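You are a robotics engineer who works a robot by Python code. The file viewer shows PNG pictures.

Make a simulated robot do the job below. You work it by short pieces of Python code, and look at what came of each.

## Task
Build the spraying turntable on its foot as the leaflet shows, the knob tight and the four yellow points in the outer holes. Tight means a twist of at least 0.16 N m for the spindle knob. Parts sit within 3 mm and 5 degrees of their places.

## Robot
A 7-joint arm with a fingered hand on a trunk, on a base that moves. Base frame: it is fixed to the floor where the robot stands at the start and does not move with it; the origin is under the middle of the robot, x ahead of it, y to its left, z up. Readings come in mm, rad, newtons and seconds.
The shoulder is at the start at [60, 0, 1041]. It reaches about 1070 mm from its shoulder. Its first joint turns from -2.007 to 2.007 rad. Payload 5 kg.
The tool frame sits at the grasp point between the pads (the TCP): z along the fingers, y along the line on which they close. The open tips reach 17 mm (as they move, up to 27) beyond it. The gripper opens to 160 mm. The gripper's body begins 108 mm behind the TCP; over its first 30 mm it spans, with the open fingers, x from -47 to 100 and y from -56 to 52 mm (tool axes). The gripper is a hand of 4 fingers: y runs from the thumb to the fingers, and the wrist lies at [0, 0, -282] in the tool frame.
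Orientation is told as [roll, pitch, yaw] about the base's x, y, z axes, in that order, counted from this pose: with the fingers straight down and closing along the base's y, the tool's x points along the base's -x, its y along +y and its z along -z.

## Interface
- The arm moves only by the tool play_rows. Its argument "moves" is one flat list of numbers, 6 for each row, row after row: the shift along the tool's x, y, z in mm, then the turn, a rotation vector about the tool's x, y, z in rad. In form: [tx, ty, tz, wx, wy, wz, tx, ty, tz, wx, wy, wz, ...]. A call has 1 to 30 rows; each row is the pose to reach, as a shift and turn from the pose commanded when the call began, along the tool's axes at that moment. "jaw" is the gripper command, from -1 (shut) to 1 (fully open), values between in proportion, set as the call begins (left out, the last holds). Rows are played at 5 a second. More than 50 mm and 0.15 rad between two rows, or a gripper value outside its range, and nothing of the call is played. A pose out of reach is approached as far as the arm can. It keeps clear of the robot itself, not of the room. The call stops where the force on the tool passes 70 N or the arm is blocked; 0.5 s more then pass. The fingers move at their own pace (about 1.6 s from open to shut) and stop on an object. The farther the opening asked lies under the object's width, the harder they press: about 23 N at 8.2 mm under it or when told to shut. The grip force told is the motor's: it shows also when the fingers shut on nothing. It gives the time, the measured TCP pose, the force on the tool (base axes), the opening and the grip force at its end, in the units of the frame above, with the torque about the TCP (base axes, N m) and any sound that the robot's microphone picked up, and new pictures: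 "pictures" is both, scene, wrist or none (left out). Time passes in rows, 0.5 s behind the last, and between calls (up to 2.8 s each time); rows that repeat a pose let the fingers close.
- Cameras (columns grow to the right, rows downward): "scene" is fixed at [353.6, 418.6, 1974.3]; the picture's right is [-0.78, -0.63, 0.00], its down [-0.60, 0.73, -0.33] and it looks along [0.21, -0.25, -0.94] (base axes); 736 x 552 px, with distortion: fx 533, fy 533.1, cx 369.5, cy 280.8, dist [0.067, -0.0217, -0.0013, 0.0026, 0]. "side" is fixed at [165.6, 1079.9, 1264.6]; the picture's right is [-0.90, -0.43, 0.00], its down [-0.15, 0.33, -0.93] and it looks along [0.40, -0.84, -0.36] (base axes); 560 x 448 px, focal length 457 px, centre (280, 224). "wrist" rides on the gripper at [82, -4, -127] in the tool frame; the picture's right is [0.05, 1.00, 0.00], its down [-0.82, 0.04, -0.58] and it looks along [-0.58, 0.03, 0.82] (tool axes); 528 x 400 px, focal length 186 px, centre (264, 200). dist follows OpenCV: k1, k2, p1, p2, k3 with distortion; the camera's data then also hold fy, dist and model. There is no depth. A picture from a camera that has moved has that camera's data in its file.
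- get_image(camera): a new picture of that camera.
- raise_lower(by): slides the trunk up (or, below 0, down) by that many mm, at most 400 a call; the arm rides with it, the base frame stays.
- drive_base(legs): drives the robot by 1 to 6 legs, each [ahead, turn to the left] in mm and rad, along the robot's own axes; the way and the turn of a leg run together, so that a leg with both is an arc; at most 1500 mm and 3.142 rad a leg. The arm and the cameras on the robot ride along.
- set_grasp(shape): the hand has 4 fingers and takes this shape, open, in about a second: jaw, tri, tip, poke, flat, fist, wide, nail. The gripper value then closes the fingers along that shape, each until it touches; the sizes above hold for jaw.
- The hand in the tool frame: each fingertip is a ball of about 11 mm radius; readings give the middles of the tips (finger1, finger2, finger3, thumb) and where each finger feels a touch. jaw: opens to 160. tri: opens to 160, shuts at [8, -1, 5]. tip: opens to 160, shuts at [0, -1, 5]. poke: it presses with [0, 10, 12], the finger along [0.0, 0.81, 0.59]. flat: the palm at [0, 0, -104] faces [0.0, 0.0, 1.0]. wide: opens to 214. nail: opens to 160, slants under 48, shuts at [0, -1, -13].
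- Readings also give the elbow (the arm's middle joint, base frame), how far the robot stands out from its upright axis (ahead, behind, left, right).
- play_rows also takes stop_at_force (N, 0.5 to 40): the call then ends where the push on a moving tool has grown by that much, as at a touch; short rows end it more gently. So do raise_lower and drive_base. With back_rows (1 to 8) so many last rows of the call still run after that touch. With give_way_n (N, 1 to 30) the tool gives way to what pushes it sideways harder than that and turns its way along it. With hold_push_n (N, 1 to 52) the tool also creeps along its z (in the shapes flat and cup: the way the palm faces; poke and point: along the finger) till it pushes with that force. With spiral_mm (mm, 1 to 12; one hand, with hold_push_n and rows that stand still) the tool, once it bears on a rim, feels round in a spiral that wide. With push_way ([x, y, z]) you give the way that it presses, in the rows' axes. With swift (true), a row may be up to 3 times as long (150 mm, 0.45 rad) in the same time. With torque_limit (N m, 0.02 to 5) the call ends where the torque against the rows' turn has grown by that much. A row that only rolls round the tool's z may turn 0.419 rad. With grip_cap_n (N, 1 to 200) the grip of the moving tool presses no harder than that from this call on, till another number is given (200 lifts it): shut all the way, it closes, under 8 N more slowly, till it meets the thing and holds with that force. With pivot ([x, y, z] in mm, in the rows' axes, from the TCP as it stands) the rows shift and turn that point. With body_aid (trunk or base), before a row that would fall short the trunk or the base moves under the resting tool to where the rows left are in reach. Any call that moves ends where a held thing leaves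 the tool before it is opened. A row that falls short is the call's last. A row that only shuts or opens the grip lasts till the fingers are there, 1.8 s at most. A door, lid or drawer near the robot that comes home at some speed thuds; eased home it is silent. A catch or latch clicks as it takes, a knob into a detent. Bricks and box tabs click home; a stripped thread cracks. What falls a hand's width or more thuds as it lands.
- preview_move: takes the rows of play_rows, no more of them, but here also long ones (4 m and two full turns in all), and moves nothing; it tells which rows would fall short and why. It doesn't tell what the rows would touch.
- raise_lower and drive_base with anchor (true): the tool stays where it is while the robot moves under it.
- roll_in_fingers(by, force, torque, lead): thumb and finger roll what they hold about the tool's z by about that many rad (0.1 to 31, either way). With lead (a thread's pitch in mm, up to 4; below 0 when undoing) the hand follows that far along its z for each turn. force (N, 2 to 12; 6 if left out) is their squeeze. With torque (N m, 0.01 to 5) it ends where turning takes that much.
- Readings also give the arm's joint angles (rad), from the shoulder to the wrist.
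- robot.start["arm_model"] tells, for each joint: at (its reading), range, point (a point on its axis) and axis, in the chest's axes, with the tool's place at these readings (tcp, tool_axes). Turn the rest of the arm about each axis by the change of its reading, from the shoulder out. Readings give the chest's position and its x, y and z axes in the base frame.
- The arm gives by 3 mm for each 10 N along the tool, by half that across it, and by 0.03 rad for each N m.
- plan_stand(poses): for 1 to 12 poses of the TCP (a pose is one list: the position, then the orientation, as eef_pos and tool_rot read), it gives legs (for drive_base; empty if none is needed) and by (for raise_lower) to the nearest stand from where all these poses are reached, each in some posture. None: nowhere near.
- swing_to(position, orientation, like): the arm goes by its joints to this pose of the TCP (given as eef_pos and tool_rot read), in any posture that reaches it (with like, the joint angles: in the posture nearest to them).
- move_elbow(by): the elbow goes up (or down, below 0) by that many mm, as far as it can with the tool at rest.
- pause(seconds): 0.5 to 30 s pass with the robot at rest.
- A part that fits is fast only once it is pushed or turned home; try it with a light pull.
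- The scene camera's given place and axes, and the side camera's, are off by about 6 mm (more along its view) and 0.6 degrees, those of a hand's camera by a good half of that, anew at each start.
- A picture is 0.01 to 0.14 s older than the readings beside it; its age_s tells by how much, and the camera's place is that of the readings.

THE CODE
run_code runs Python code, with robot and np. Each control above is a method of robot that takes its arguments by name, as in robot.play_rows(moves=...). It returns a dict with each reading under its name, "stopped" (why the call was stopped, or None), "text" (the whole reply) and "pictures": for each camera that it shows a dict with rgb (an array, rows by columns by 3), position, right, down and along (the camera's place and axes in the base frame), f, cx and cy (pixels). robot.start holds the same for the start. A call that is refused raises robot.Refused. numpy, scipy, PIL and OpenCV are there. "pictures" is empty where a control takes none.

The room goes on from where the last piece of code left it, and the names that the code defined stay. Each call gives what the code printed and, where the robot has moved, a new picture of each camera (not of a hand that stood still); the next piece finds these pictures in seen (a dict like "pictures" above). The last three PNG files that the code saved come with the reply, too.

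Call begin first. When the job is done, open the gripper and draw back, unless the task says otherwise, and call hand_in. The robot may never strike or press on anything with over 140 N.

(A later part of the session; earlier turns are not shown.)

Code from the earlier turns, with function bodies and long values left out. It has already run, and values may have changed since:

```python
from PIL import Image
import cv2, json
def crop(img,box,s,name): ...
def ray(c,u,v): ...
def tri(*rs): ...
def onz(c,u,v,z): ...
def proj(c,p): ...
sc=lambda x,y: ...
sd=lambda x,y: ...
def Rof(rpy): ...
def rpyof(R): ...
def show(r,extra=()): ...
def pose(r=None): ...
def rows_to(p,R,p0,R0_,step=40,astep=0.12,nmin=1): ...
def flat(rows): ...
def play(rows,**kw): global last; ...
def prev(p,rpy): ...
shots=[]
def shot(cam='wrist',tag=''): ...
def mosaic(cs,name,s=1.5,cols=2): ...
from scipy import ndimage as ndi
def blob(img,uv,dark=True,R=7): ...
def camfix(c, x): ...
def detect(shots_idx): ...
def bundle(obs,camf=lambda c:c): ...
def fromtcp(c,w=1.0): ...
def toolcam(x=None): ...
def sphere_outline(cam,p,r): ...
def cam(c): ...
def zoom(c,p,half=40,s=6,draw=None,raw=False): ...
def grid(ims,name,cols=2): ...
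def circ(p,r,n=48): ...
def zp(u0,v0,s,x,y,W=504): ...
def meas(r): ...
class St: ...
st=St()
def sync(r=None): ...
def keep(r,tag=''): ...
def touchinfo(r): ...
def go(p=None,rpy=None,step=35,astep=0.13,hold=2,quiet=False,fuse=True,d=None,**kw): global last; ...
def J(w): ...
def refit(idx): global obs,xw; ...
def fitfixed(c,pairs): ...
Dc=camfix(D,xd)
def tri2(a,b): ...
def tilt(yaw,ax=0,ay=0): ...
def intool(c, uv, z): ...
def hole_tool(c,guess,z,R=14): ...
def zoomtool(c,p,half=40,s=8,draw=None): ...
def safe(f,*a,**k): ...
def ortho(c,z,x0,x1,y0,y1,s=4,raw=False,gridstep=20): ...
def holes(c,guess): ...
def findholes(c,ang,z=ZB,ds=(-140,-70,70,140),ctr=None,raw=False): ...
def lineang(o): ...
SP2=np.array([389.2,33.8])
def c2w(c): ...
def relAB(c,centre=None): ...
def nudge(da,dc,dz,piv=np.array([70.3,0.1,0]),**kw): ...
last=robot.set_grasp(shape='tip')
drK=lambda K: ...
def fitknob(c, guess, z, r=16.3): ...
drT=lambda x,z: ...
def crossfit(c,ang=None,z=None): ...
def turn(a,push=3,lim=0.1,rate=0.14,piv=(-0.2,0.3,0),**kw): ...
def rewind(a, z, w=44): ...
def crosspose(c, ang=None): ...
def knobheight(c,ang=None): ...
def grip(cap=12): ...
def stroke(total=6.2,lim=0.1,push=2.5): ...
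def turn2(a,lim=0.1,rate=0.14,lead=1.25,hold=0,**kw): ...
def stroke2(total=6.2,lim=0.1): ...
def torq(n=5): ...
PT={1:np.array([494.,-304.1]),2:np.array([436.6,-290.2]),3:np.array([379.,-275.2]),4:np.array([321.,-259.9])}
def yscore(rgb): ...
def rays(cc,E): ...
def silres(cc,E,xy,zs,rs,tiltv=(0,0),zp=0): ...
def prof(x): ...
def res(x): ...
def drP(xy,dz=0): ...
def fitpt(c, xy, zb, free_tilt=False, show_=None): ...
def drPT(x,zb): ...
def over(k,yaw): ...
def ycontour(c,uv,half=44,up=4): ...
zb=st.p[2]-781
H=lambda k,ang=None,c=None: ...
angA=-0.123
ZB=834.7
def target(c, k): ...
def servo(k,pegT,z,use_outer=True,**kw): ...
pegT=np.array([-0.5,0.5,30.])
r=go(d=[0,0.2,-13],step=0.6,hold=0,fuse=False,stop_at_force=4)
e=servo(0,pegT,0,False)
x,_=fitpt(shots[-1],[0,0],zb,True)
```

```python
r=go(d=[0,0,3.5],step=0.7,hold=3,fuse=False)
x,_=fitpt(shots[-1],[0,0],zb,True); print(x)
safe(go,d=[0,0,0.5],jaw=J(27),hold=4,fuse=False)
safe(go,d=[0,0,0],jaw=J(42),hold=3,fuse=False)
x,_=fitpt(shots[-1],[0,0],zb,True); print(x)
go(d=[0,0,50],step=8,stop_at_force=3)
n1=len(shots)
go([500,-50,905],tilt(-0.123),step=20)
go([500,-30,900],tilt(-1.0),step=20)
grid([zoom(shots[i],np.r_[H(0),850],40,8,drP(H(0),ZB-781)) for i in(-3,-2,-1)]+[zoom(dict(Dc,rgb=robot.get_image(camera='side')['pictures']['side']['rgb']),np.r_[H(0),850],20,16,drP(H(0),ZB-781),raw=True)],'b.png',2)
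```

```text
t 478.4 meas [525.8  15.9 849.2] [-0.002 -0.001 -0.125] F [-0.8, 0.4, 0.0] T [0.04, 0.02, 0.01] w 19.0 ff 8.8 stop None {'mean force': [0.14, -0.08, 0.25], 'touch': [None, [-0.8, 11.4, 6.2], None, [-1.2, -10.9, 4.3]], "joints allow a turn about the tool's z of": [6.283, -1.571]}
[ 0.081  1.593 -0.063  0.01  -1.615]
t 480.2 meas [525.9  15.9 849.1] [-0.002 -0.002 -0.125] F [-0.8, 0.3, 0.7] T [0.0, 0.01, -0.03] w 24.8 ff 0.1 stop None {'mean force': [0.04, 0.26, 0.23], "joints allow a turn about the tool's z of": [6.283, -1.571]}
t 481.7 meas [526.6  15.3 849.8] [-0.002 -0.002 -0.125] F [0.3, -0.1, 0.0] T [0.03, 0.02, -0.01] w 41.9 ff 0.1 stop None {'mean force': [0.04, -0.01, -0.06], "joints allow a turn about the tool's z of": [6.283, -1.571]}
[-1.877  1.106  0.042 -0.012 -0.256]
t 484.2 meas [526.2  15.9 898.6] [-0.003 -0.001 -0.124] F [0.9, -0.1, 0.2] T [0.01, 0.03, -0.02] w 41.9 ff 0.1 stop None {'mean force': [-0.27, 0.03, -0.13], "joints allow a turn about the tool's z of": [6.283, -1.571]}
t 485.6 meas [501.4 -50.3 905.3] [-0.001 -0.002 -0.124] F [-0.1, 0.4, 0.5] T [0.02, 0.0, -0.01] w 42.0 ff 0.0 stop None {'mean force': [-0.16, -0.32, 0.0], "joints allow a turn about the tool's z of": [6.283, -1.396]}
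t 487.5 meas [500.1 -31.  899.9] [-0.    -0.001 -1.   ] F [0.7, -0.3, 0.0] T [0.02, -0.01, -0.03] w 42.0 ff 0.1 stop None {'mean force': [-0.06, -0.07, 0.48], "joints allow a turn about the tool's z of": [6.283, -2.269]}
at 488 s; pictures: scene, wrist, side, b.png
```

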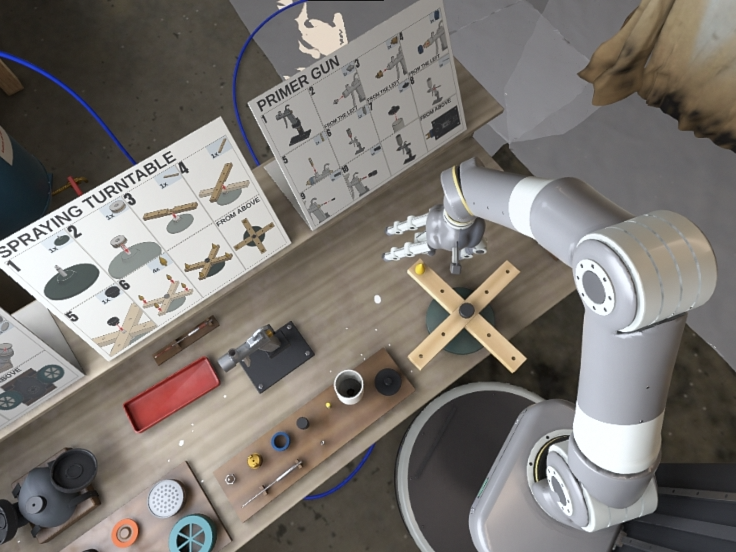

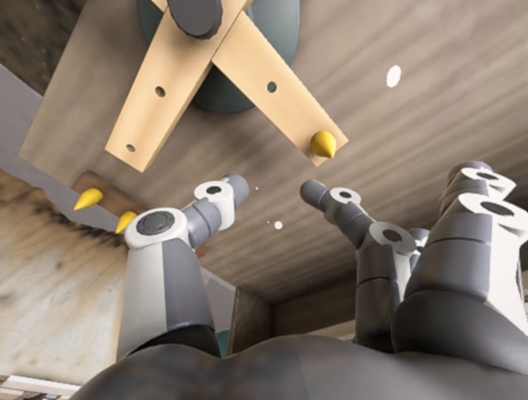

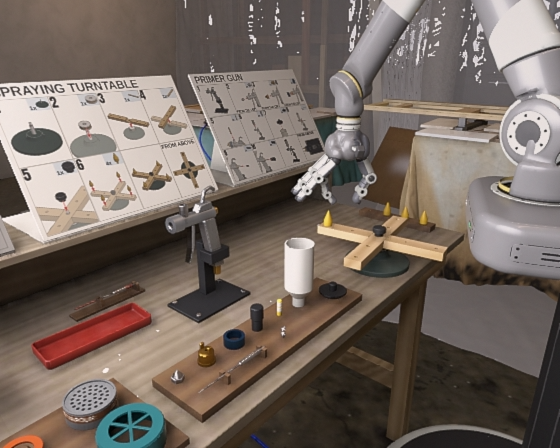

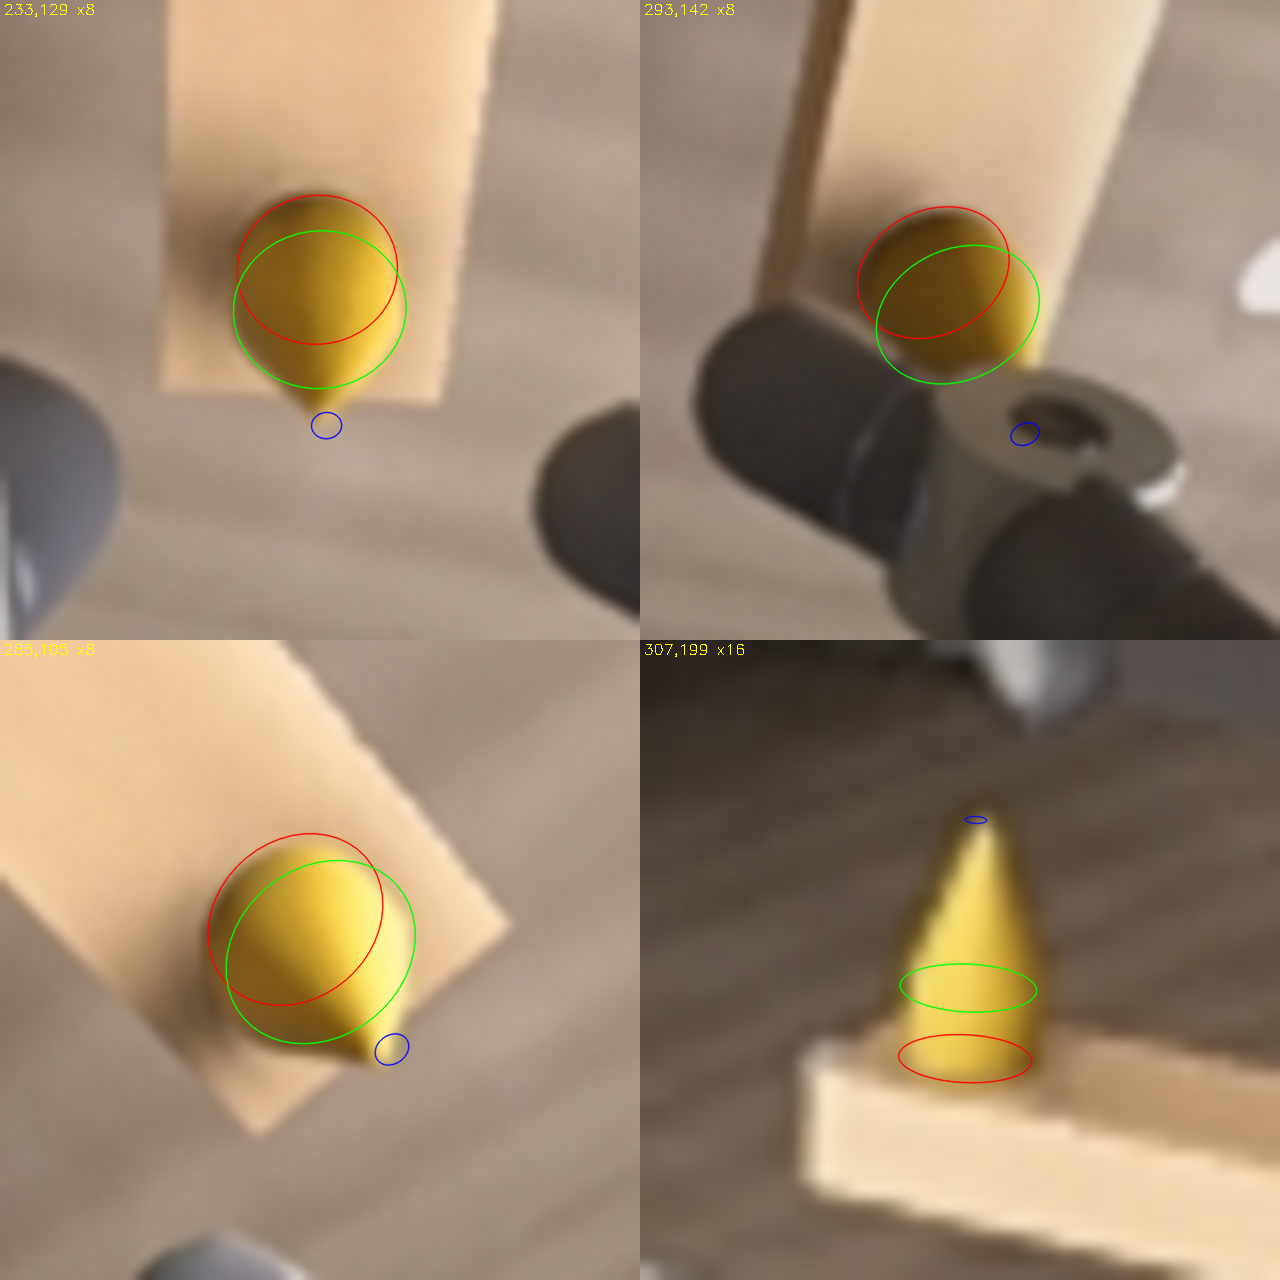

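```python
def pick(k,yaw):
    global zb
    R=tilt(yaw); g=np.r_[PT[k],0]-R@np.array([0,0.3,0])
    go([g[0],g[1],st.p[2]],R,jaw=J(40),step=25,quiet=True)
    go([g[0],g[1],860],R,step=20,quiet=True)
    go([g[0],g[1],812],R,step=10,stop_at_force=3)
    assert not last['stopped']
    def off():
        x,e=fitpt(shots[-1],[0,0],st.p[2]-780.5,True); q=x[:2]+x[2:4]*10; print('  pt',x,round(e,2)); return st.R@np.array([q[0]+0.3,q[1]-0.3,0])
    go(d=off()+[0,0,797.3-st.p[2]],step=2.5,stop_at_force=2.5)
    d=off(); assert np.linalg.norm(d)<4
    safe(go,d=d*0.8+[0,0,797-st.p[2]],jaw=J(30),hold=3,fuse=False)
    zb=st.p[2]-780.7
    x0,_=fitpt(shots[-1],[0,0],zb,True); print('  before',x0)
    r=grip(9); assert 16<r['grip_width']<23,r['grip_width']
    r=safe(go,d=[0,0,8],step=1.2,stop_at_force=5,fuse=False); assert not r['stopped']
    r=safe(go,d=[0,0,16],step=2.5,stop_at_force=5,fuse=False); assert not r['stopped']
    r=go(d=[0,0,925-st.p[2]],step=15)
    x,e=fitpt(shots[-1],[0,0],zb,True); print('  held',x,e,'zb',zb); return x
go([470,-200,925],tilt(-0.5),step=25,quiet=True)
x=pick(2,-0.254)
R=tilt(angA-np.pi/2); h=H(3); g=np.r_[h,0]-R@np.array([18,0,0])
go([g[0],g[1],925],R,step=20)
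go([g[0],g[1],895],R,step=10)
print(crossfit(shots[-1])); x,e=fitpt(shots[-1],[0,0],zb,True); print(x)
grid([zoomtool(shots[i],[0,0,5],45,8,drPT(x,zb)) for i in(-6,-1)],'b.png',2)
```

```text
t 494.7 meas [ 437.9 -288.   813.1] [ 0.004 -0.001 -0.255] F [1.2, -0.6, 1.0] T [0.01, -0.01, -0.03] w 40.5 ff 0.1 stop None {'mean force': [-0.1, 0.11, 0.0], "joints allow a turn about the tool's z of": [6.283, -0.873]}
  pt [ 0.008 -1.83   0.055 -0.001  0.036] 0.11
t 496.7 meas [ 436.6 -289.3  797.1] [ 0.004 -0.001 -0.255] F [0.6, -0.3, -0.5] T [-0.03, 0.01, 0.04] w 40.5 ff 0.1 stop None {'mean force': [0.13, 0.15, 0.31], "joints allow a turn about the tool's z of": [6.283, -0.873]}
  pt [-0.696 -0.454  0.065 -0.009 -0.02 ] 0.1
t 498.5 meas [ 436.  -290.8  797.1] [ 0.003 -0.001 -0.255] F [-0.3, 0.4, 0.1] T [0.01, 0.01, -0.02] w 29.7 ff 0.1 stop None {'mean force': [-0.09, 0.04, -0.2], "joints allow a turn about the tool's z of": [6.283, -0.873]}
  before [-0.708  0.136  0.079 -0.008  0.208]
t 501.0 meas [ 436.1 -290.7  797.1] [ 0.003 -0.001 -0.255] F [-0.1, -0.5, -0.7] T [-0.02, 0.0, -0.01] w 18.4 ff 9.0 stop None {'mean force': [-0.03, -0.08, 0.11], 'touch': [None, [-1.0, 8.9, 5.6], None, [-1.1, -12.3, 4.5]], "joints allow a turn about the tool's z of": [6.283, -0.873]}
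t 503.0 meas [ 435.  -291.1  804.3] [ 0.005 -0.001 -0.255] F [-0.8, -0.4, 0.2] T [0.02, 0.03, 0.01] w 18.4 ff 9.0 stop None {'mean force': [0.1, -0.29, 0.39], 'touch': [None, [-1.6, 10.3, 5.3], None, [0.2, -11.4, 5.3]], "joints allow a turn about the tool's z of": [6.283, -0.873]}
t 505.0 meas [ 435.9 -291.1  821.1] [ 0.004 -0.001 -0.254] F [0.4, -0.3, -0.2] T [-0.01, -0.01, -0.03] w 18.4 ff 8.3 stop None {'mean force': [-0.13, -0.14, 0.1], 'touch': [None, [-0.9, 9.5, 6.4], None, [-1.3, -12.6, 4.6]], "joints allow a turn about the tool's z of": [6.283, -0.873]}
t 507.1 meas [ 436.7 -290.1  923.7] [ 0.004 -0.001 -0.254] F [-0.2, -0.3, -0.3] T [-0.02, 0.0, -0.05] w 18.0 ff 9.0 stop None {'mean force': [-0.23, -0.17, 0.09], 'touch': [None, [-1.5, 9.7, 5.5], None, [-0.6, -12.5, 4.6]], "joints allow a turn about the tool's z of": [6.283, -0.698]}
  held [ 0.521  0.488 -0.052 -0.008 -1.374] 0.13084270906366413 zb 16.29902764939959
t 510.0 meas [ 367.9 -122.7  924.1] [-0.007  0.    -1.694] F [0.6, -0.6, -0.3] T [0.03, 0.05, 0.0] w 18.0 ff 9.4 stop None {'mean force': [0.2, 0.1, -0.14], 'touch': [None, [-1.8, 11.9, 5.9], None, [-1.7, -11.1, 4.1]], "joints allow a turn about the tool's z of": [6.109, -2.618]}
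t 511.3 meas [ 369.6 -121.8  894.1] [-0.    -0.005 -1.693] F [-0.4, -0.5, -0.3] T [0.0, 0.02, 0.01] w 18.0 ff 9.3 stop None {'mean force': [0.18, -0.2, -0.31], 'touch': [None, [-1.3, 10.6, 6.2], None, [-0.9, -10.8, 3.7]], "joints allow a turn about the tool's z of": [5.934, -2.793]}
{'ang': -0.1229, 's': np.float64(0.9984), 'c': array([388.68,  33.76]), 'n': 2, 'e': np.float64(0.0)}
Traceback (most recent call last):
  File "code81", line 26, in <module>
    print(crossfit(shots[-1])); x,e=fitpt(shots[-1],[0,0],zb,True); print(x)
                                    ~~~~~^^^^^^^^^^^^^^^^^^^^^^^^^
  File "code74", line 5, in fitpt
    tc=toolcam(); E=ycontour(c,proj(tc,[xy[0],xy[1],zb-16]),half=44)
                    ~~~~~~~~^^^^^^^^^^^^^^^^^^^^^^^^^^^^^^^^^^^^^^^^
  File "code75", line 6, in ycontour
    n=len(E); T=np.roll(E,-2,0)-np.roll(E,2,0); N=np.c_[T[:,1],-T[:,0]]; N/=np.linalg.norm(N,axis=1,keepdims=True)+1e-9
TypeError: object of type 'NoneType' has no len()
at 511 s; pictures: scene, wrist, side
```

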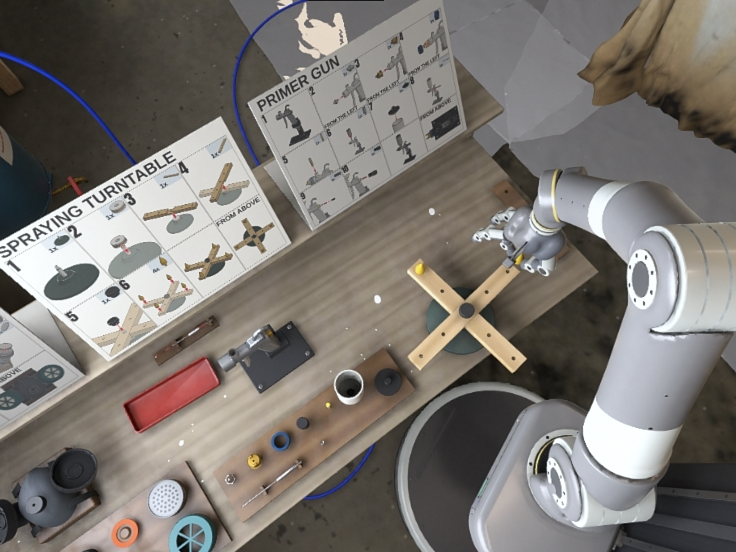

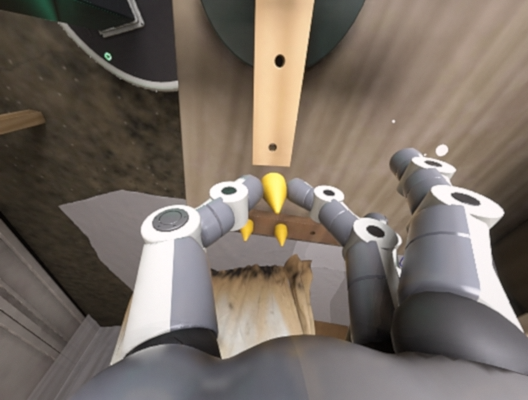

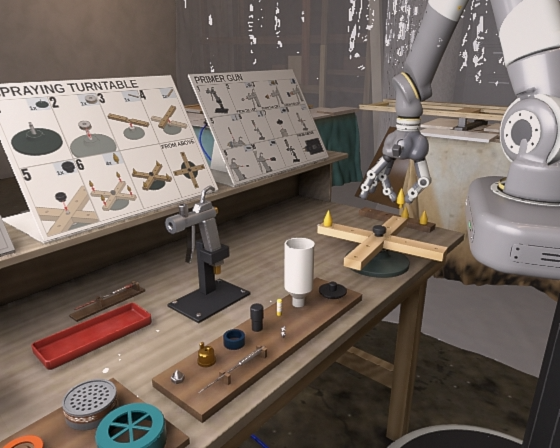

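```python
def ycontour0(c,uv,half=36,up=4):
    u0,v0=int(uv[0])-half,int(uv[1])-half
    im=np.array(Image.fromarray(c['rgb']).crop((u0,v0,u0+2*half,v0+2*half)).resize((2*half*up,2*half*up),Image.BICUBIC)).astype(np.float32)
    sat=(np.minimum(im[...,0],im[...,1]*1.25)-im[...,2])/(im.max(2)+15)
    m=((sat>0.52)|((im[...,1]-im[...,2])>85)); m=ndi.binary_fill_holes(ndi.binary_closing(m,iterations=3)).astype(np.uint8)
    n,lab=cv2.connectedComponents(m); w=lab[half*up-24:half*up+24,half*up-24:half*up+24]; w=w[w>0]
    if len(w)==0: return None
    l=np.bincount(w).argmax()
    cs,_=cv2.findContours((lab==l).astype(np.uint8),cv2.RETR_EXTERNAL,cv2.CHAIN_APPROX_NONE); q=max(cs,key=len)[:,0,:].astype(float)
    return (q[::6]+0.5)/up+[u0,v0]
for i in(-6,-5,-4,-3,-2,-1): print(fitpt(shots[i],[0,0],zb,True))
x,e=fitpt(shots[-1],[0,0],zb,True)
xr=np.array([-0.5,0.7,0,0,0])
grid([zoomtool(shots[i],[0,0,5],40,9,drPT(xr,zb)) for i in(-7,-6,-3,-1)],'b.png',2)
```

```text
(array([ 0.521,  0.578, -0.08 , -0.024, -1.345]), np.float64(0.19376657221538895))
(array([ 0.187,  0.157, -0.019, -0.01 , -0.867]), np.float64(0.26184671268598425))
(array([ 0.954,  0.44 , -0.065, -0.015, -1.259]), np.float64(0.1415267498704591))
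(array([ 0.399,  0.386, -0.034, -0.007, -1.256]), np.float64(0.1564808016587328))
(array([ 1.313,  0.39 , -0.416,  0.234, -1.325]), np.float64(0.42811992861360604))
(array([ 1.362,  0.812, -0.144,  0.057, -1.444]), np.float64(0.16259383647280323))
at 511 s; pictures: b.png
```

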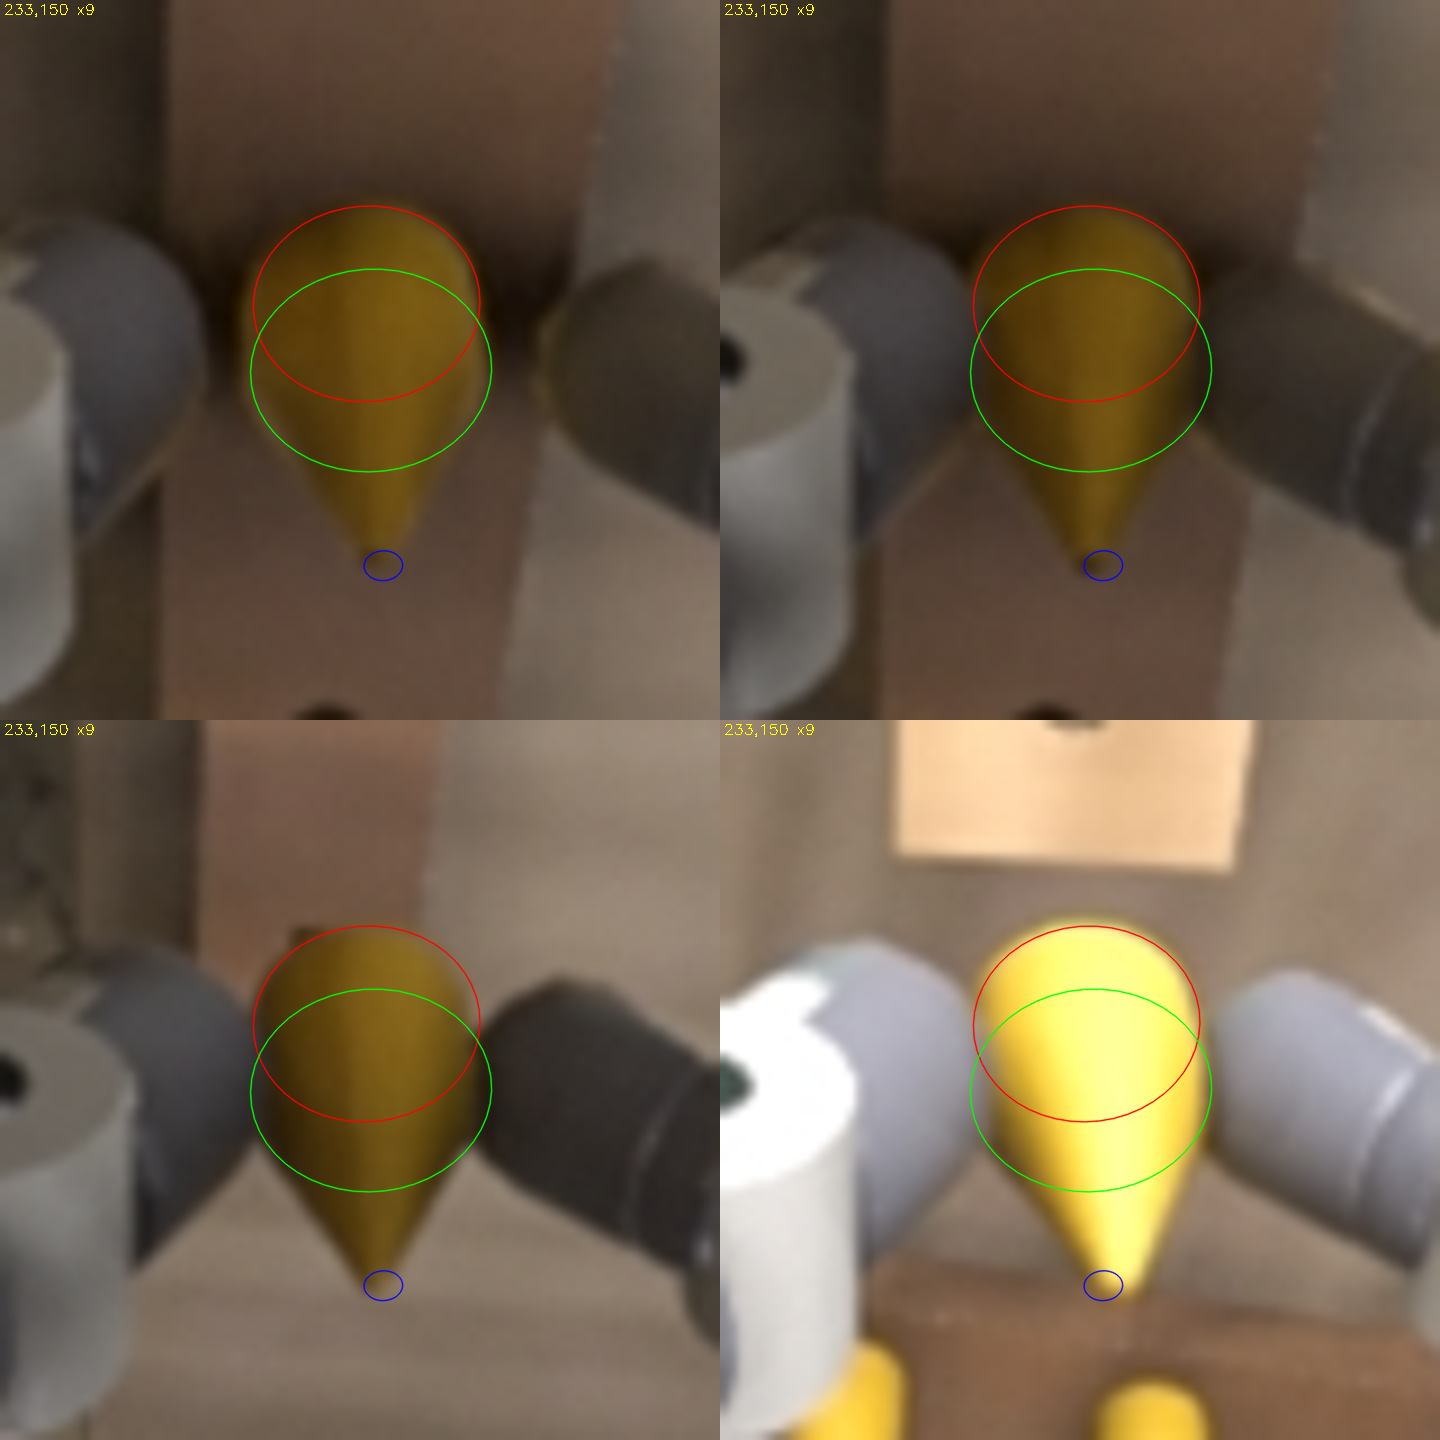

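```python
def aim(k,pegT,R):
    e=servo(k,pegT,0)
    P_=st.p+st.R@pegT+np.r_[e,0]
    go(P_-R@pegT,R,step=8,quiet=True)
    e=servo(k,pegT,0)
    go(d=np.r_[e,ZB+pegT[2]+7-st.p[2]],step=5,stop_at_force=2.5); assert not last['stopped']
    e=servo(k,pegT,0,False)
    go(d=np.r_[e*0.8,-4],step=2,fuse=False,stop_at_force=2.5); assert not last['stopped']
    e=servo(k,pegT,0,False)
    if np.linalg.norm(e)>0.5:
        go(d=np.r_[e*0.8,0],hold=2,fuse=False,quiet=True); e=servo(k,pegT,0,False)
def insert(k,pegT):
    r=go(d=[0,0,ZB+pegT[2]-7-st.p[2]],step=0.6,hold=1,fuse=False,stop_at_force=2.2)
    servo(k,pegT,0,False); return r
pegT=np.array([0,-0.1,30.3])
aim(3,pegT,tilt(angA-np.pi/2,-0.04))
im0=zoomtool(shots[-1],[0,0,5],40,9,drPT(xr,zb))
r=insert(3,pegT)
grid([im0,zoomtool(shots[-1],[0,0,5],40,9,drPT(xr,zb))],'b.png',2)
```

```text
holes {70: array([380.11, -35.6 ]), 140: array([ 371.54, -104.96])} est [[371.54, -104.96], [371.52, -105.07]] peg [ 369.47 -121.87  863.74] err [ 2.06 16.86]
  holes {70: array([379.81, -36.13]), 140: array([ 371.32, -105.9 ])} est [[371.32, -105.9], [371.22, -105.6]] peg [ 370.36 -105.73  865.6 ] err [ 0.91 -0.03]
t 513.9 meas [ 371.  -105.2  872. ] [ 0.038 -0.    -1.691] F [-0.5, -0.6, -0.2] T [0.01, -0.01, 0.01] w 18.0 ff 9.1 stop None {'mean force': [-0.06, 0.18, -0.55], 'touch': [None, [-1.5, 10.5, 5.5], None, [-0.6, -10.6, 3.8]], "joints allow a turn about the tool's z of": [5.934, -2.793]}
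  holes {70: array([380.26, -35.64]), 140: array([ 371.64, -103.68])} est [[371.67, -105.11]] peg [ 372.1  -105.27  841.7 ] err [-0.43  0.15]
t 515.1 meas [ 369.1 -106.3  867.3] [ 0.038 -0.001 -1.691] F [0.4, 0.2, -0.1] T [0.0, 0.02, -0.01] w 17.9 ff 9.0 stop None {'mean force': [0.05, 0.13, -0.25], 'touch': [None, [-0.5, 10.7, 5.6], None, [-0.8, -10.3, 3.6]], "joints allow a turn about the tool's z of": [5.76, -2.793]}
  holes {70: array([378.66, -37.5 ])} est [[370.08, -106.97]] peg [ 369.92 -106.45  837.2 ] err [ 0.16 -0.52]
  holes {70: array([379.19, -35.2 ])} est [[370.6, -104.67]] peg [ 371.08 -104.93  836.58] err [-0.48  0.26]
t 519.6 meas [ 370.1 -106.4  857.4] [ 0.038 -0.    -1.691] F [-0.5, 0.0, -0.8] T [-0.01, -0.02, -0.03] w 17.6 ff 9.0 stop None {'touch': [None, [-1.2, 10.8, 6.2], None, [-0.1, -11.2, 4.3]], "joints allow a turn about the tool's z of": [5.76, -2.793]}
  holes {70: array([379.73, -37.26])} est [[371.14, -106.73]] peg [ 371.25 -106.52  827.15] err [-0.11 -0.21]
at 520 s; pictures: scene, wrist, side, b.png
```

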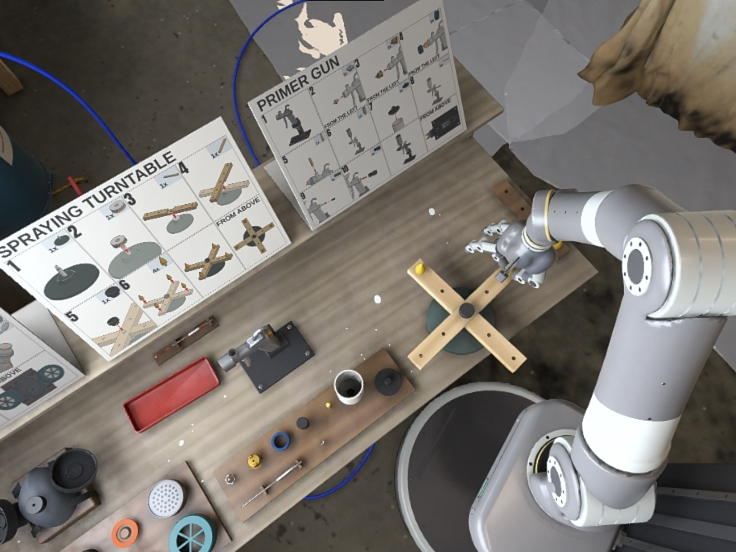

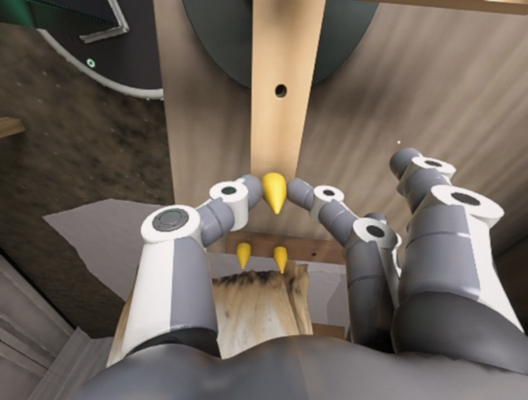

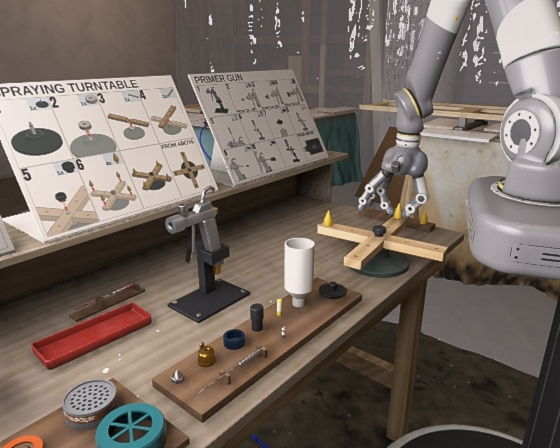

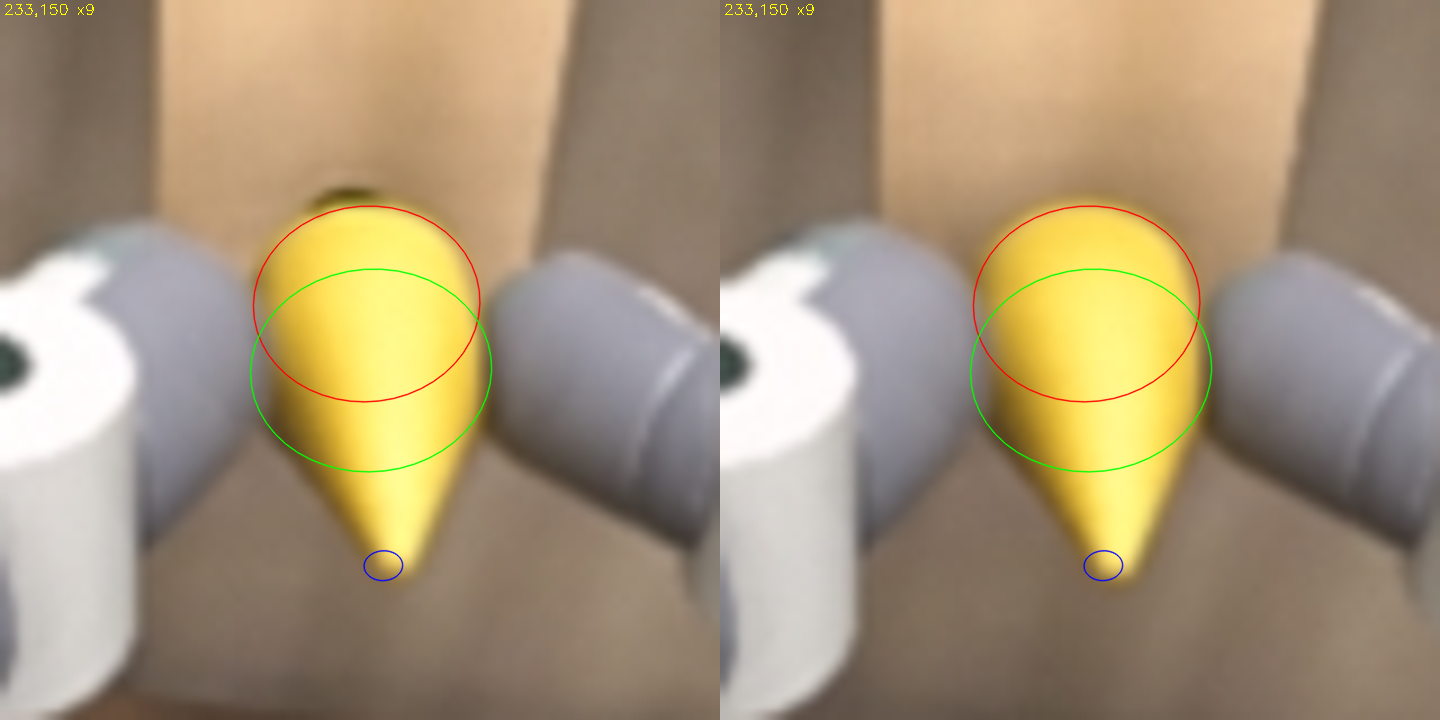

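```python
def seat():
    r=go(d=[0,0,ZB+zb-2.3-st.p[2]],step=0.6,hold=2,fuse=False,stop_at_force=3)
    if not r['stopped']: go(d=[0,0,1.8],step=0.9,hold=1,fuse=False,quiet=True)
    safe(go,d=[0,0,0.3],jaw=J(27),hold=4,fuse=False)
    safe(go,d=[0,0,0],jaw=J(42),hold=3,fuse=False,quiet=True)
    go(d=[0,0,50],step=8,stop_at_force=3); assert not last['stopped']
    go(d=[0,0,925-st.p[2]],step=15,quiet=True)
seat()
ims=[zoom(shots[-2],np.r_[H(3),850],40,8,drP(H(3),ZB-781)),zoom(dict(Dc,rgb=robot.get_image(camera='side')['pictures']['side']['rgb']),np.r_[H(3),850],20,16,drP(H(3),ZB-781),raw=True)]
go([380,-220,925],tilt(-2.6),step=25,quiet=True)
x=pick(3,-3.396)
print(last['joint angles'])
ims+=[zoomtool(shots[i],[0,0,5],40,8,drPT(xr,zb)) for i in(-5,-1)]
grid(ims,'b.png',2)
```

```text
t 523.4 meas [ 370.9 -106.2  848.9] [ 0.038 -0.001 -1.69 ] F [-1.0, -0.1, 0.3] T [-0.02, -0.01, -0.02] w 17.6 ff 9.2 stop None {'mean force': [0.13, -0.16, 0.03], 'touch': [None, [-1.2, 11.1, 5.8], None, [-0.6, -11.5, 4.8]], "joints allow a turn about the tool's z of": [5.76, -2.793]}
t 525.9 meas [ 371.2 -106.3  849.8] [ 0.039 -0.002 -1.691] F [0.3, -0.2, -0.4] T [-0.04, 0.03, 0.02] w 27.0 ff 0.0 stop None {'mean force': [-0.23, 0.21, 0.21], "joints allow a turn about the tool's z of": [5.76, -2.793]}
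t 529.9 meas [ 370.8 -105.7  900.6] [ 0.037 -0.001 -1.691] F [-0.8, 0.0, 0.6] T [0.03, -0.02, -0.02] w 41.5 ff 0.0 stop None {'mean force': [-0.08, -0.35, 0.08], "joints allow a turn about the tool's z of": [6.109, -2.793]}
t 538.3 meas [ 380.9 -272.5  811. ] [-0.004  0.003  2.888] F [0.1, -0.4, 0.5] T [-0.01, 0.01, -0.01] w 40.1 ff 0.1 stop None {'mean force': [-0.61, -0.25, -0.33], "joints allow a turn about the tool's z of": [3.665, -4.014]}
  pt [-1.189  3.478  0.021 -0.016 -0.295] 0.17
t 540.1 meas [ 377.8 -275.9  796. ] [ 0.003 -0.003  2.888] F [0.1, -0.4, -0.4] T [-0.02, -0.02, 0.01] w 40.1 ff 0.1 stop None {'mean force': [0.27, -0.41, 0.0], "joints allow a turn about the tool's z of": [3.491, -4.189]}
  pt [ 0.688 -0.47   0.031 -0.01  -0.287] 0.15
t 541.4 meas [ 378.6 -275.5  796.9] [ 0.004 -0.002  2.888] F [-0.2, 0.3, -0.4] T [-0.01, 0.01, 0.01] w 28.9 ff 0.0 stop None {'mean force': [0.02, 0.04, 0.37], "joints allow a turn about the tool's z of": [3.491, -4.189]}
  before [-0.261 -0.199  0.06  -0.02   0.008]
t 543.9 meas [ 378.6 -275.6  797.1] [ 0.004 -0.002  2.888] F [-0.1, 0.7, -0.1] T [-0.03, -0.03, 0.06] w 19.1 ff 9.1 stop None {'mean force': [0.12, 0.06, 0.23], 'touch': [None, [-0.7, 10.2, 6.4], None, [-0.6, -11.0, 3.9]], "joints allow a turn about the tool's z of": [3.491, -4.189]}
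t 545.8 meas [ 380.3 -275.   805.2] [ 0.003 -0.002  2.889] F [0.4, 0.4, -0.1] T [0.03, 0.0, 0.01] w 18.4 ff 8.7 stop None {'mean force': [0.08, -0.63, -0.41], 'touch': [None, [-1.0, 11.2, 5.3], None, [-2.0, -11.0, 4.6]], "joints allow a turn about the tool's z of": [3.665, -4.014]}
t 547.8 meas [ 381.  -274.3  821.6] [ 0.003 -0.002  2.888] F [-0.2, 0.0, -0.5] T [-0.01, 0.04, 0.0] w 18.4 ff 9.2 stop None {'mean force': [-0.03, -0.02, -0.24], 'touch': [None, [-1.2, 11.1, 5.3], None, [-1.0, -11.1, 3.8]], "joints allow a turn about the tool's z of": [3.84, -4.014]}
t 549.8 meas [ 378.5 -275.6  926.1] [ 0.003 -0.002  2.888] F [-0.9, -0.6, 0.0] T [0.02, -0.03, 0.0] w 18.3 ff 9.4 stop None {'mean force': [0.25, 0.06, 0.27], 'touch': [None, [-1.4, 11.5, 5.8], None, [-1.2, -10.6, 4.1]], "joints allow a turn about the tool's z of": [4.189, -4.014]}
  held [ 0.961  0.767 -0.093  0.014 -1.61 ] 0.26827668148151507 zb 16.299854743020887
[0.763, 0.66, -0.517, 1.695, 0.115, 1.042, 0.222]
at 550 s; pictures: scene, wrist, side, b.png
```

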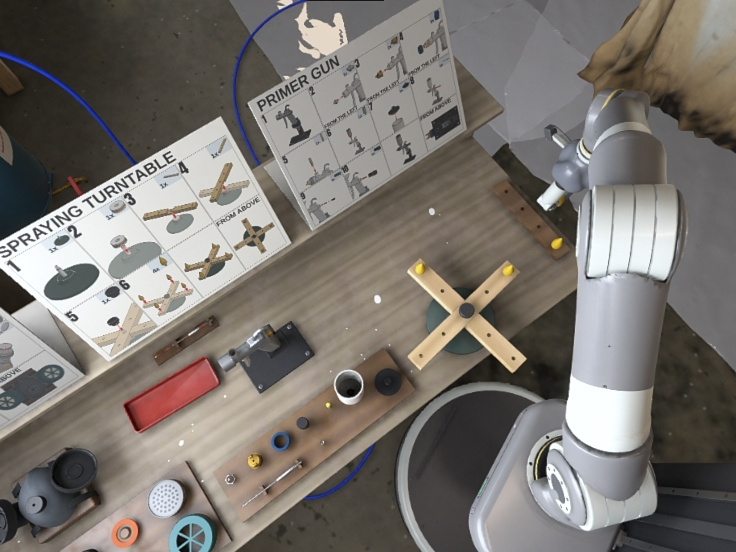

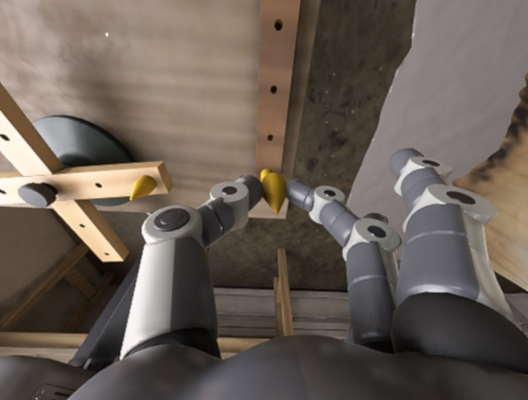

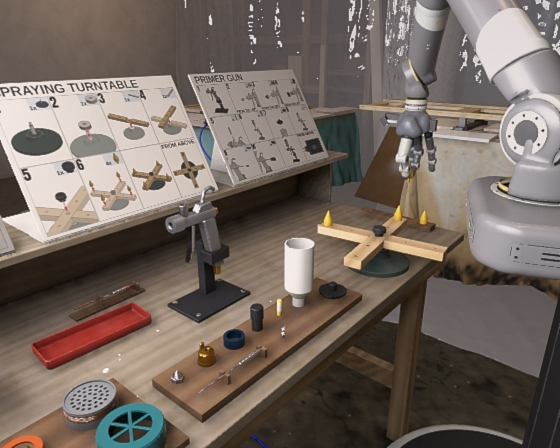

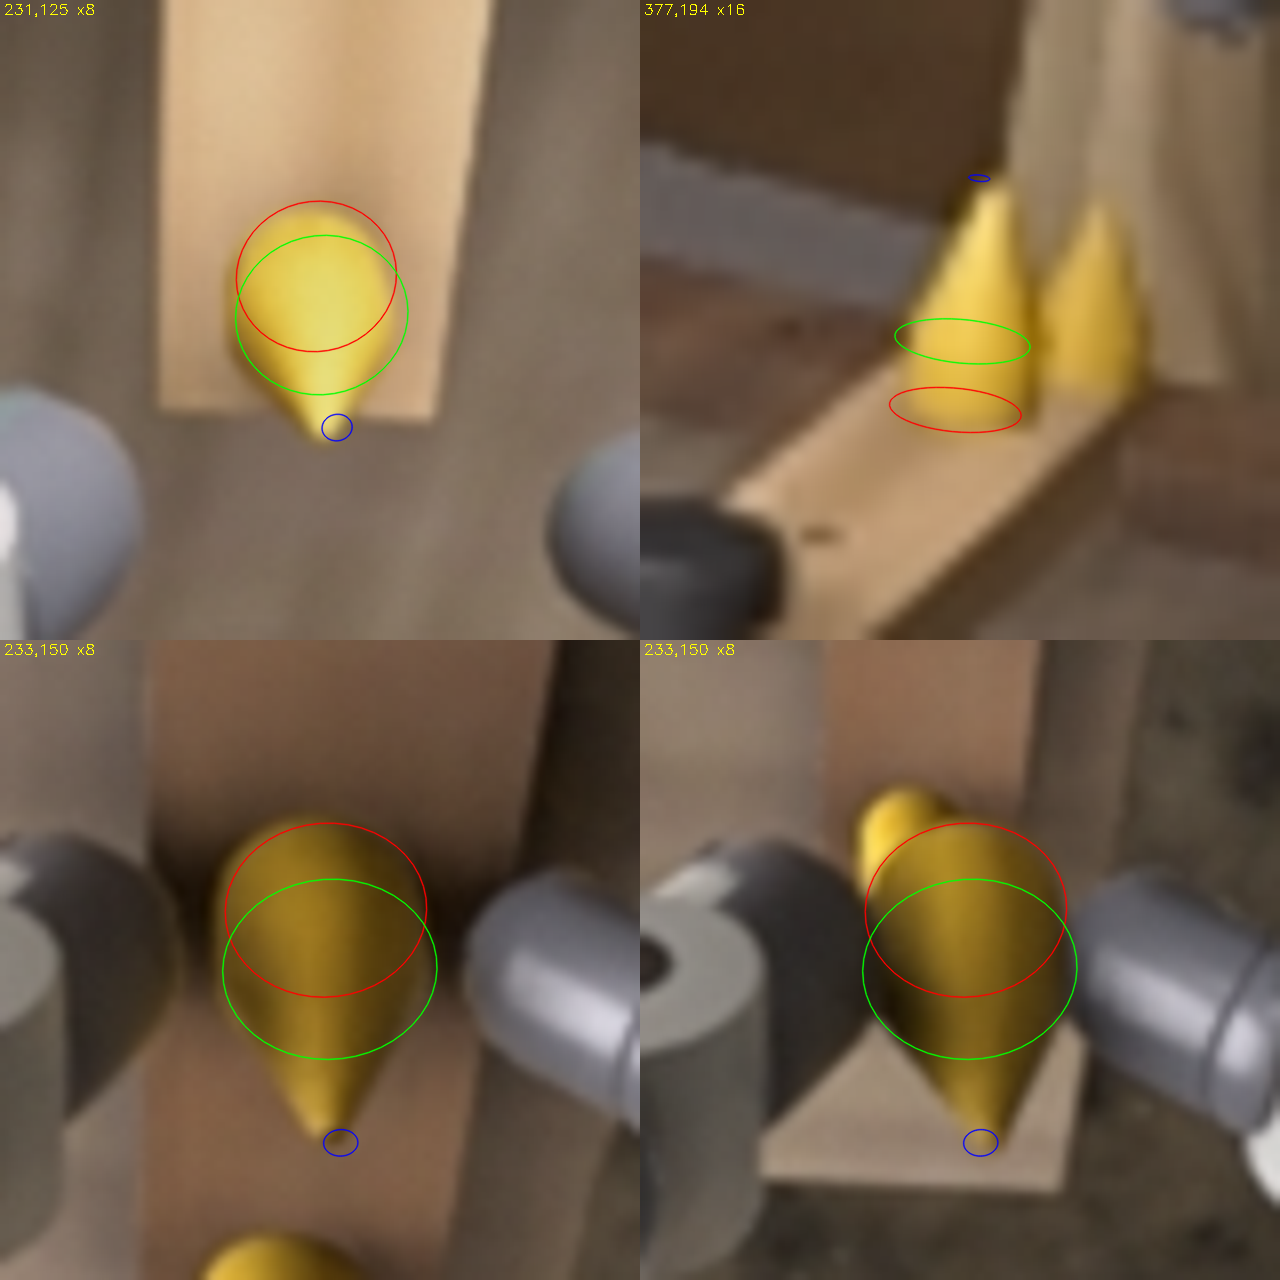

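```python
go([430,-40,935],tilt(-4.1),step=20)
R=tilt(angA+np.pi/2); h=H(1); g=np.r_[h,0]-R@np.array([18,0,0])
print(prev([g[0],g[1],930],R)[:100])
go([g[0],g[1],930],R,step=20)
go([g[0],g[1],895],R,step=10)
print(last['joint angles'],last['elbow'])
print(crossfit(shots[-1])); x,e=fitpt(shots[-1],[0,0],zb,True); print(x)
grid([zoomtool(shots[i],[0,0,5],40,9,drPT(xr,zb)) for i in(-3,-1)],'b.png',2)
```

```text
t 553.0 meas [431.6 -40.1 935.2] [0.004 0.002 2.179] F [-0.6, -0.4, 0.4] T [0.02, 0.0, -0.01] w 17.9 ff 8.7 stop None {'mean force': [-0.54, 0.14, -0.18], 'touch': [None, [-2.0, 10.7, 6.0], None, [-1.0, -11.6, 3.5]], "joints allow a turn about the tool's z of": [3.491, -5.236]}
every row is in reach
fingertips at the last pose, as now bent (base frame): [[311.0, 172.0, 925.0],
t 555.9 meas [407.7 191.  930. ] [-0.003 -0.003  1.447] F [-0.7, -0.1, -0.2] T [0.02, -0.01, 0.02] w 17.9 ff 8.9 stop None {'mean force': [0.03, 0.37, -0.35], 'touch': [None, [-0.9, 10.8, 5.6], None, [-0.9, -10.9, 3.9]], "joints allow a turn about the tool's z of": [2.094, -5.934]}
t 557.1 meas [408.7 192.6 895.3] [-0.002 -0.003  1.447] F [-0.6, -0.3, 0.8] T [-0.01, 0.02, 0.03] w 17.9 ff 9.2 stop None {'mean force': [0.04, 0.04, -0.35], 'touch': [None, [-1.1, 11.2, 6.3], None, [-1.7, -10.8, 3.9]], "joints allow a turn about the tool's z of": [1.92, -6.283]}
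[-0.623, 0.298, -0.867, 2.489, 0.337, 0.586, 2.578] [208.2, 288.7, 1505.5]
{'ang': -0.1261, 's': np.float64(1.004), 'c': array([387.85,  33.55]), 'n': 2, 'e': np.float64(0.0)}
[-0.155 -0.032 -0.039  0.011 -0.678]
at 557 s; pictures: scene, wrist, side, b.png
```

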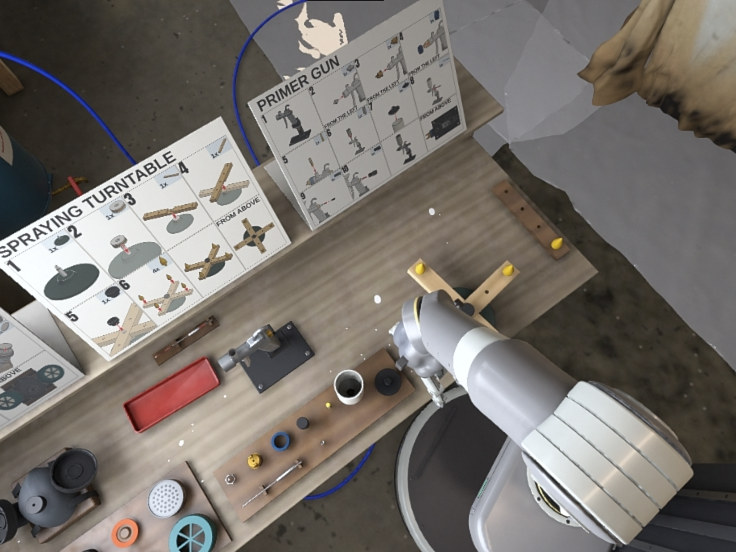

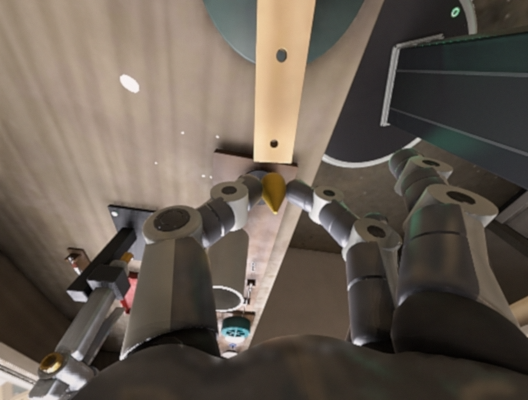

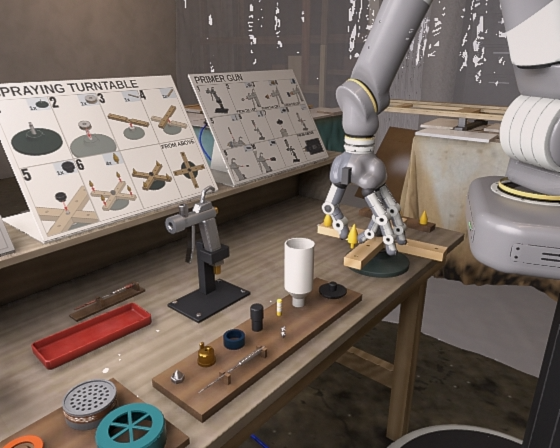

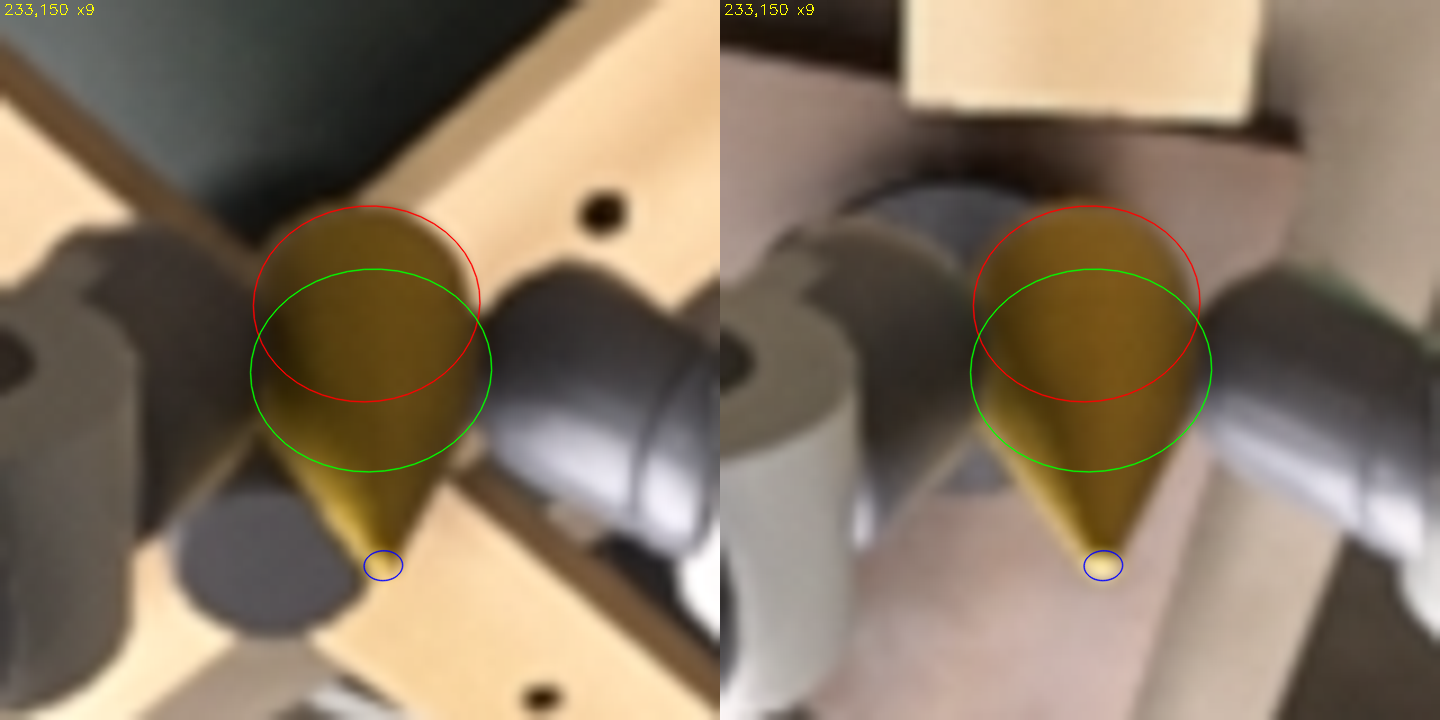

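```python
t=prev([h[0],h[1],846],R); print(t[:120]); assert t.startswith('every')
pegT=np.array([0,0,30.3])
aim(1,pegT,tilt(angA+np.pi/2,-0.012))
im0=zoomtool(shots[-1],[0,0,5],40,9,drPT(xr,zb))
r=insert(1,pegT)
print(last['joint angles'])
grid([im0,zoomtool(shots[-1],[0,0,5],40,9,drPT(xr,zb))],'b.png',2)
```

```text
every row is in reach
fingertips at the last pose, as now bent (base frame): [[311.0, 153.0, 841.0], [389.0, 173.0, 840.
  holes {70: array([396.69, 103.27]), 140: array([405.53, 172.99])} est [[405.53, 172.99], [405.28, 172.74]] peg [408.82 192.79 865.13] err [ -3.42 -19.92]
  holes {70: array([395.19, 102.34]), 140: array([404.15, 172.02])} est [[404.15, 172.02], [403.78, 171.81]] peg [405.11 171.6  864.27] err [-1.14  0.31]
t 559.8 meas [407.7 172.  871.7] [0.011 0.002 1.448] F [0.4, 0.1, 0.1] T [0.0, -0.02, -0.02] w 17.9 ff 8.8 stop None {'mean force': [0.05, -0.39, -0.05], 'touch': [None, [-1.2, 10.9, 5.7], None, [-1.6, -11.1, 4.8]], "joints allow a turn about the tool's z of": [1.92, -6.283]}
  holes {70: array([397.37, 102.39])} est [[405.96, 171.86]] peg [407.42 171.98 841.31] err [-1.46 -0.12]
t 561.0 meas [405.6 172.8 868.2] [0.011 0.001 1.446] F [0.4, 0.2, 0.2] T [0.01, -0.01, 0.0] w 17.9 ff 8.4 stop None {'mean force': [0.18, -0.47, -0.28], 'touch': [None, [-1.4, 11.1, 5.9], None, [-1.7, -10.7, 4.0]], "joints allow a turn about the tool's z of": [1.92, -6.283]}
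  holes {70: array([396.54, 103.43])} est [[405.13, 172.9]] peg [405.08 173.11 837.94] err [ 0.05 -0.21]
t 564.8 meas [404.2 171.5 858.2] [0.009 0.001 1.447] F [0.2, 1.1, -0.2] T [-0.02, 0.0, 0.03] w 17.9 ff 9.2 stop None {'touch': [None, [-0.6, 10.7, 5.8], None, [-1.3, -10.4, 3.4]], "joints allow a turn about the tool's z of": [1.92, -6.283]}
  holes {70: array([395.43, 102.91])} est [[404.02, 172.38]] peg [403.87 171.67 827.88] err [0.15 0.71]
[-0.421, 0.408, -0.717, 2.489, 0.538, 0.503, 2.379]
at 565 s; pictures: scene, wrist, side, b.png
```

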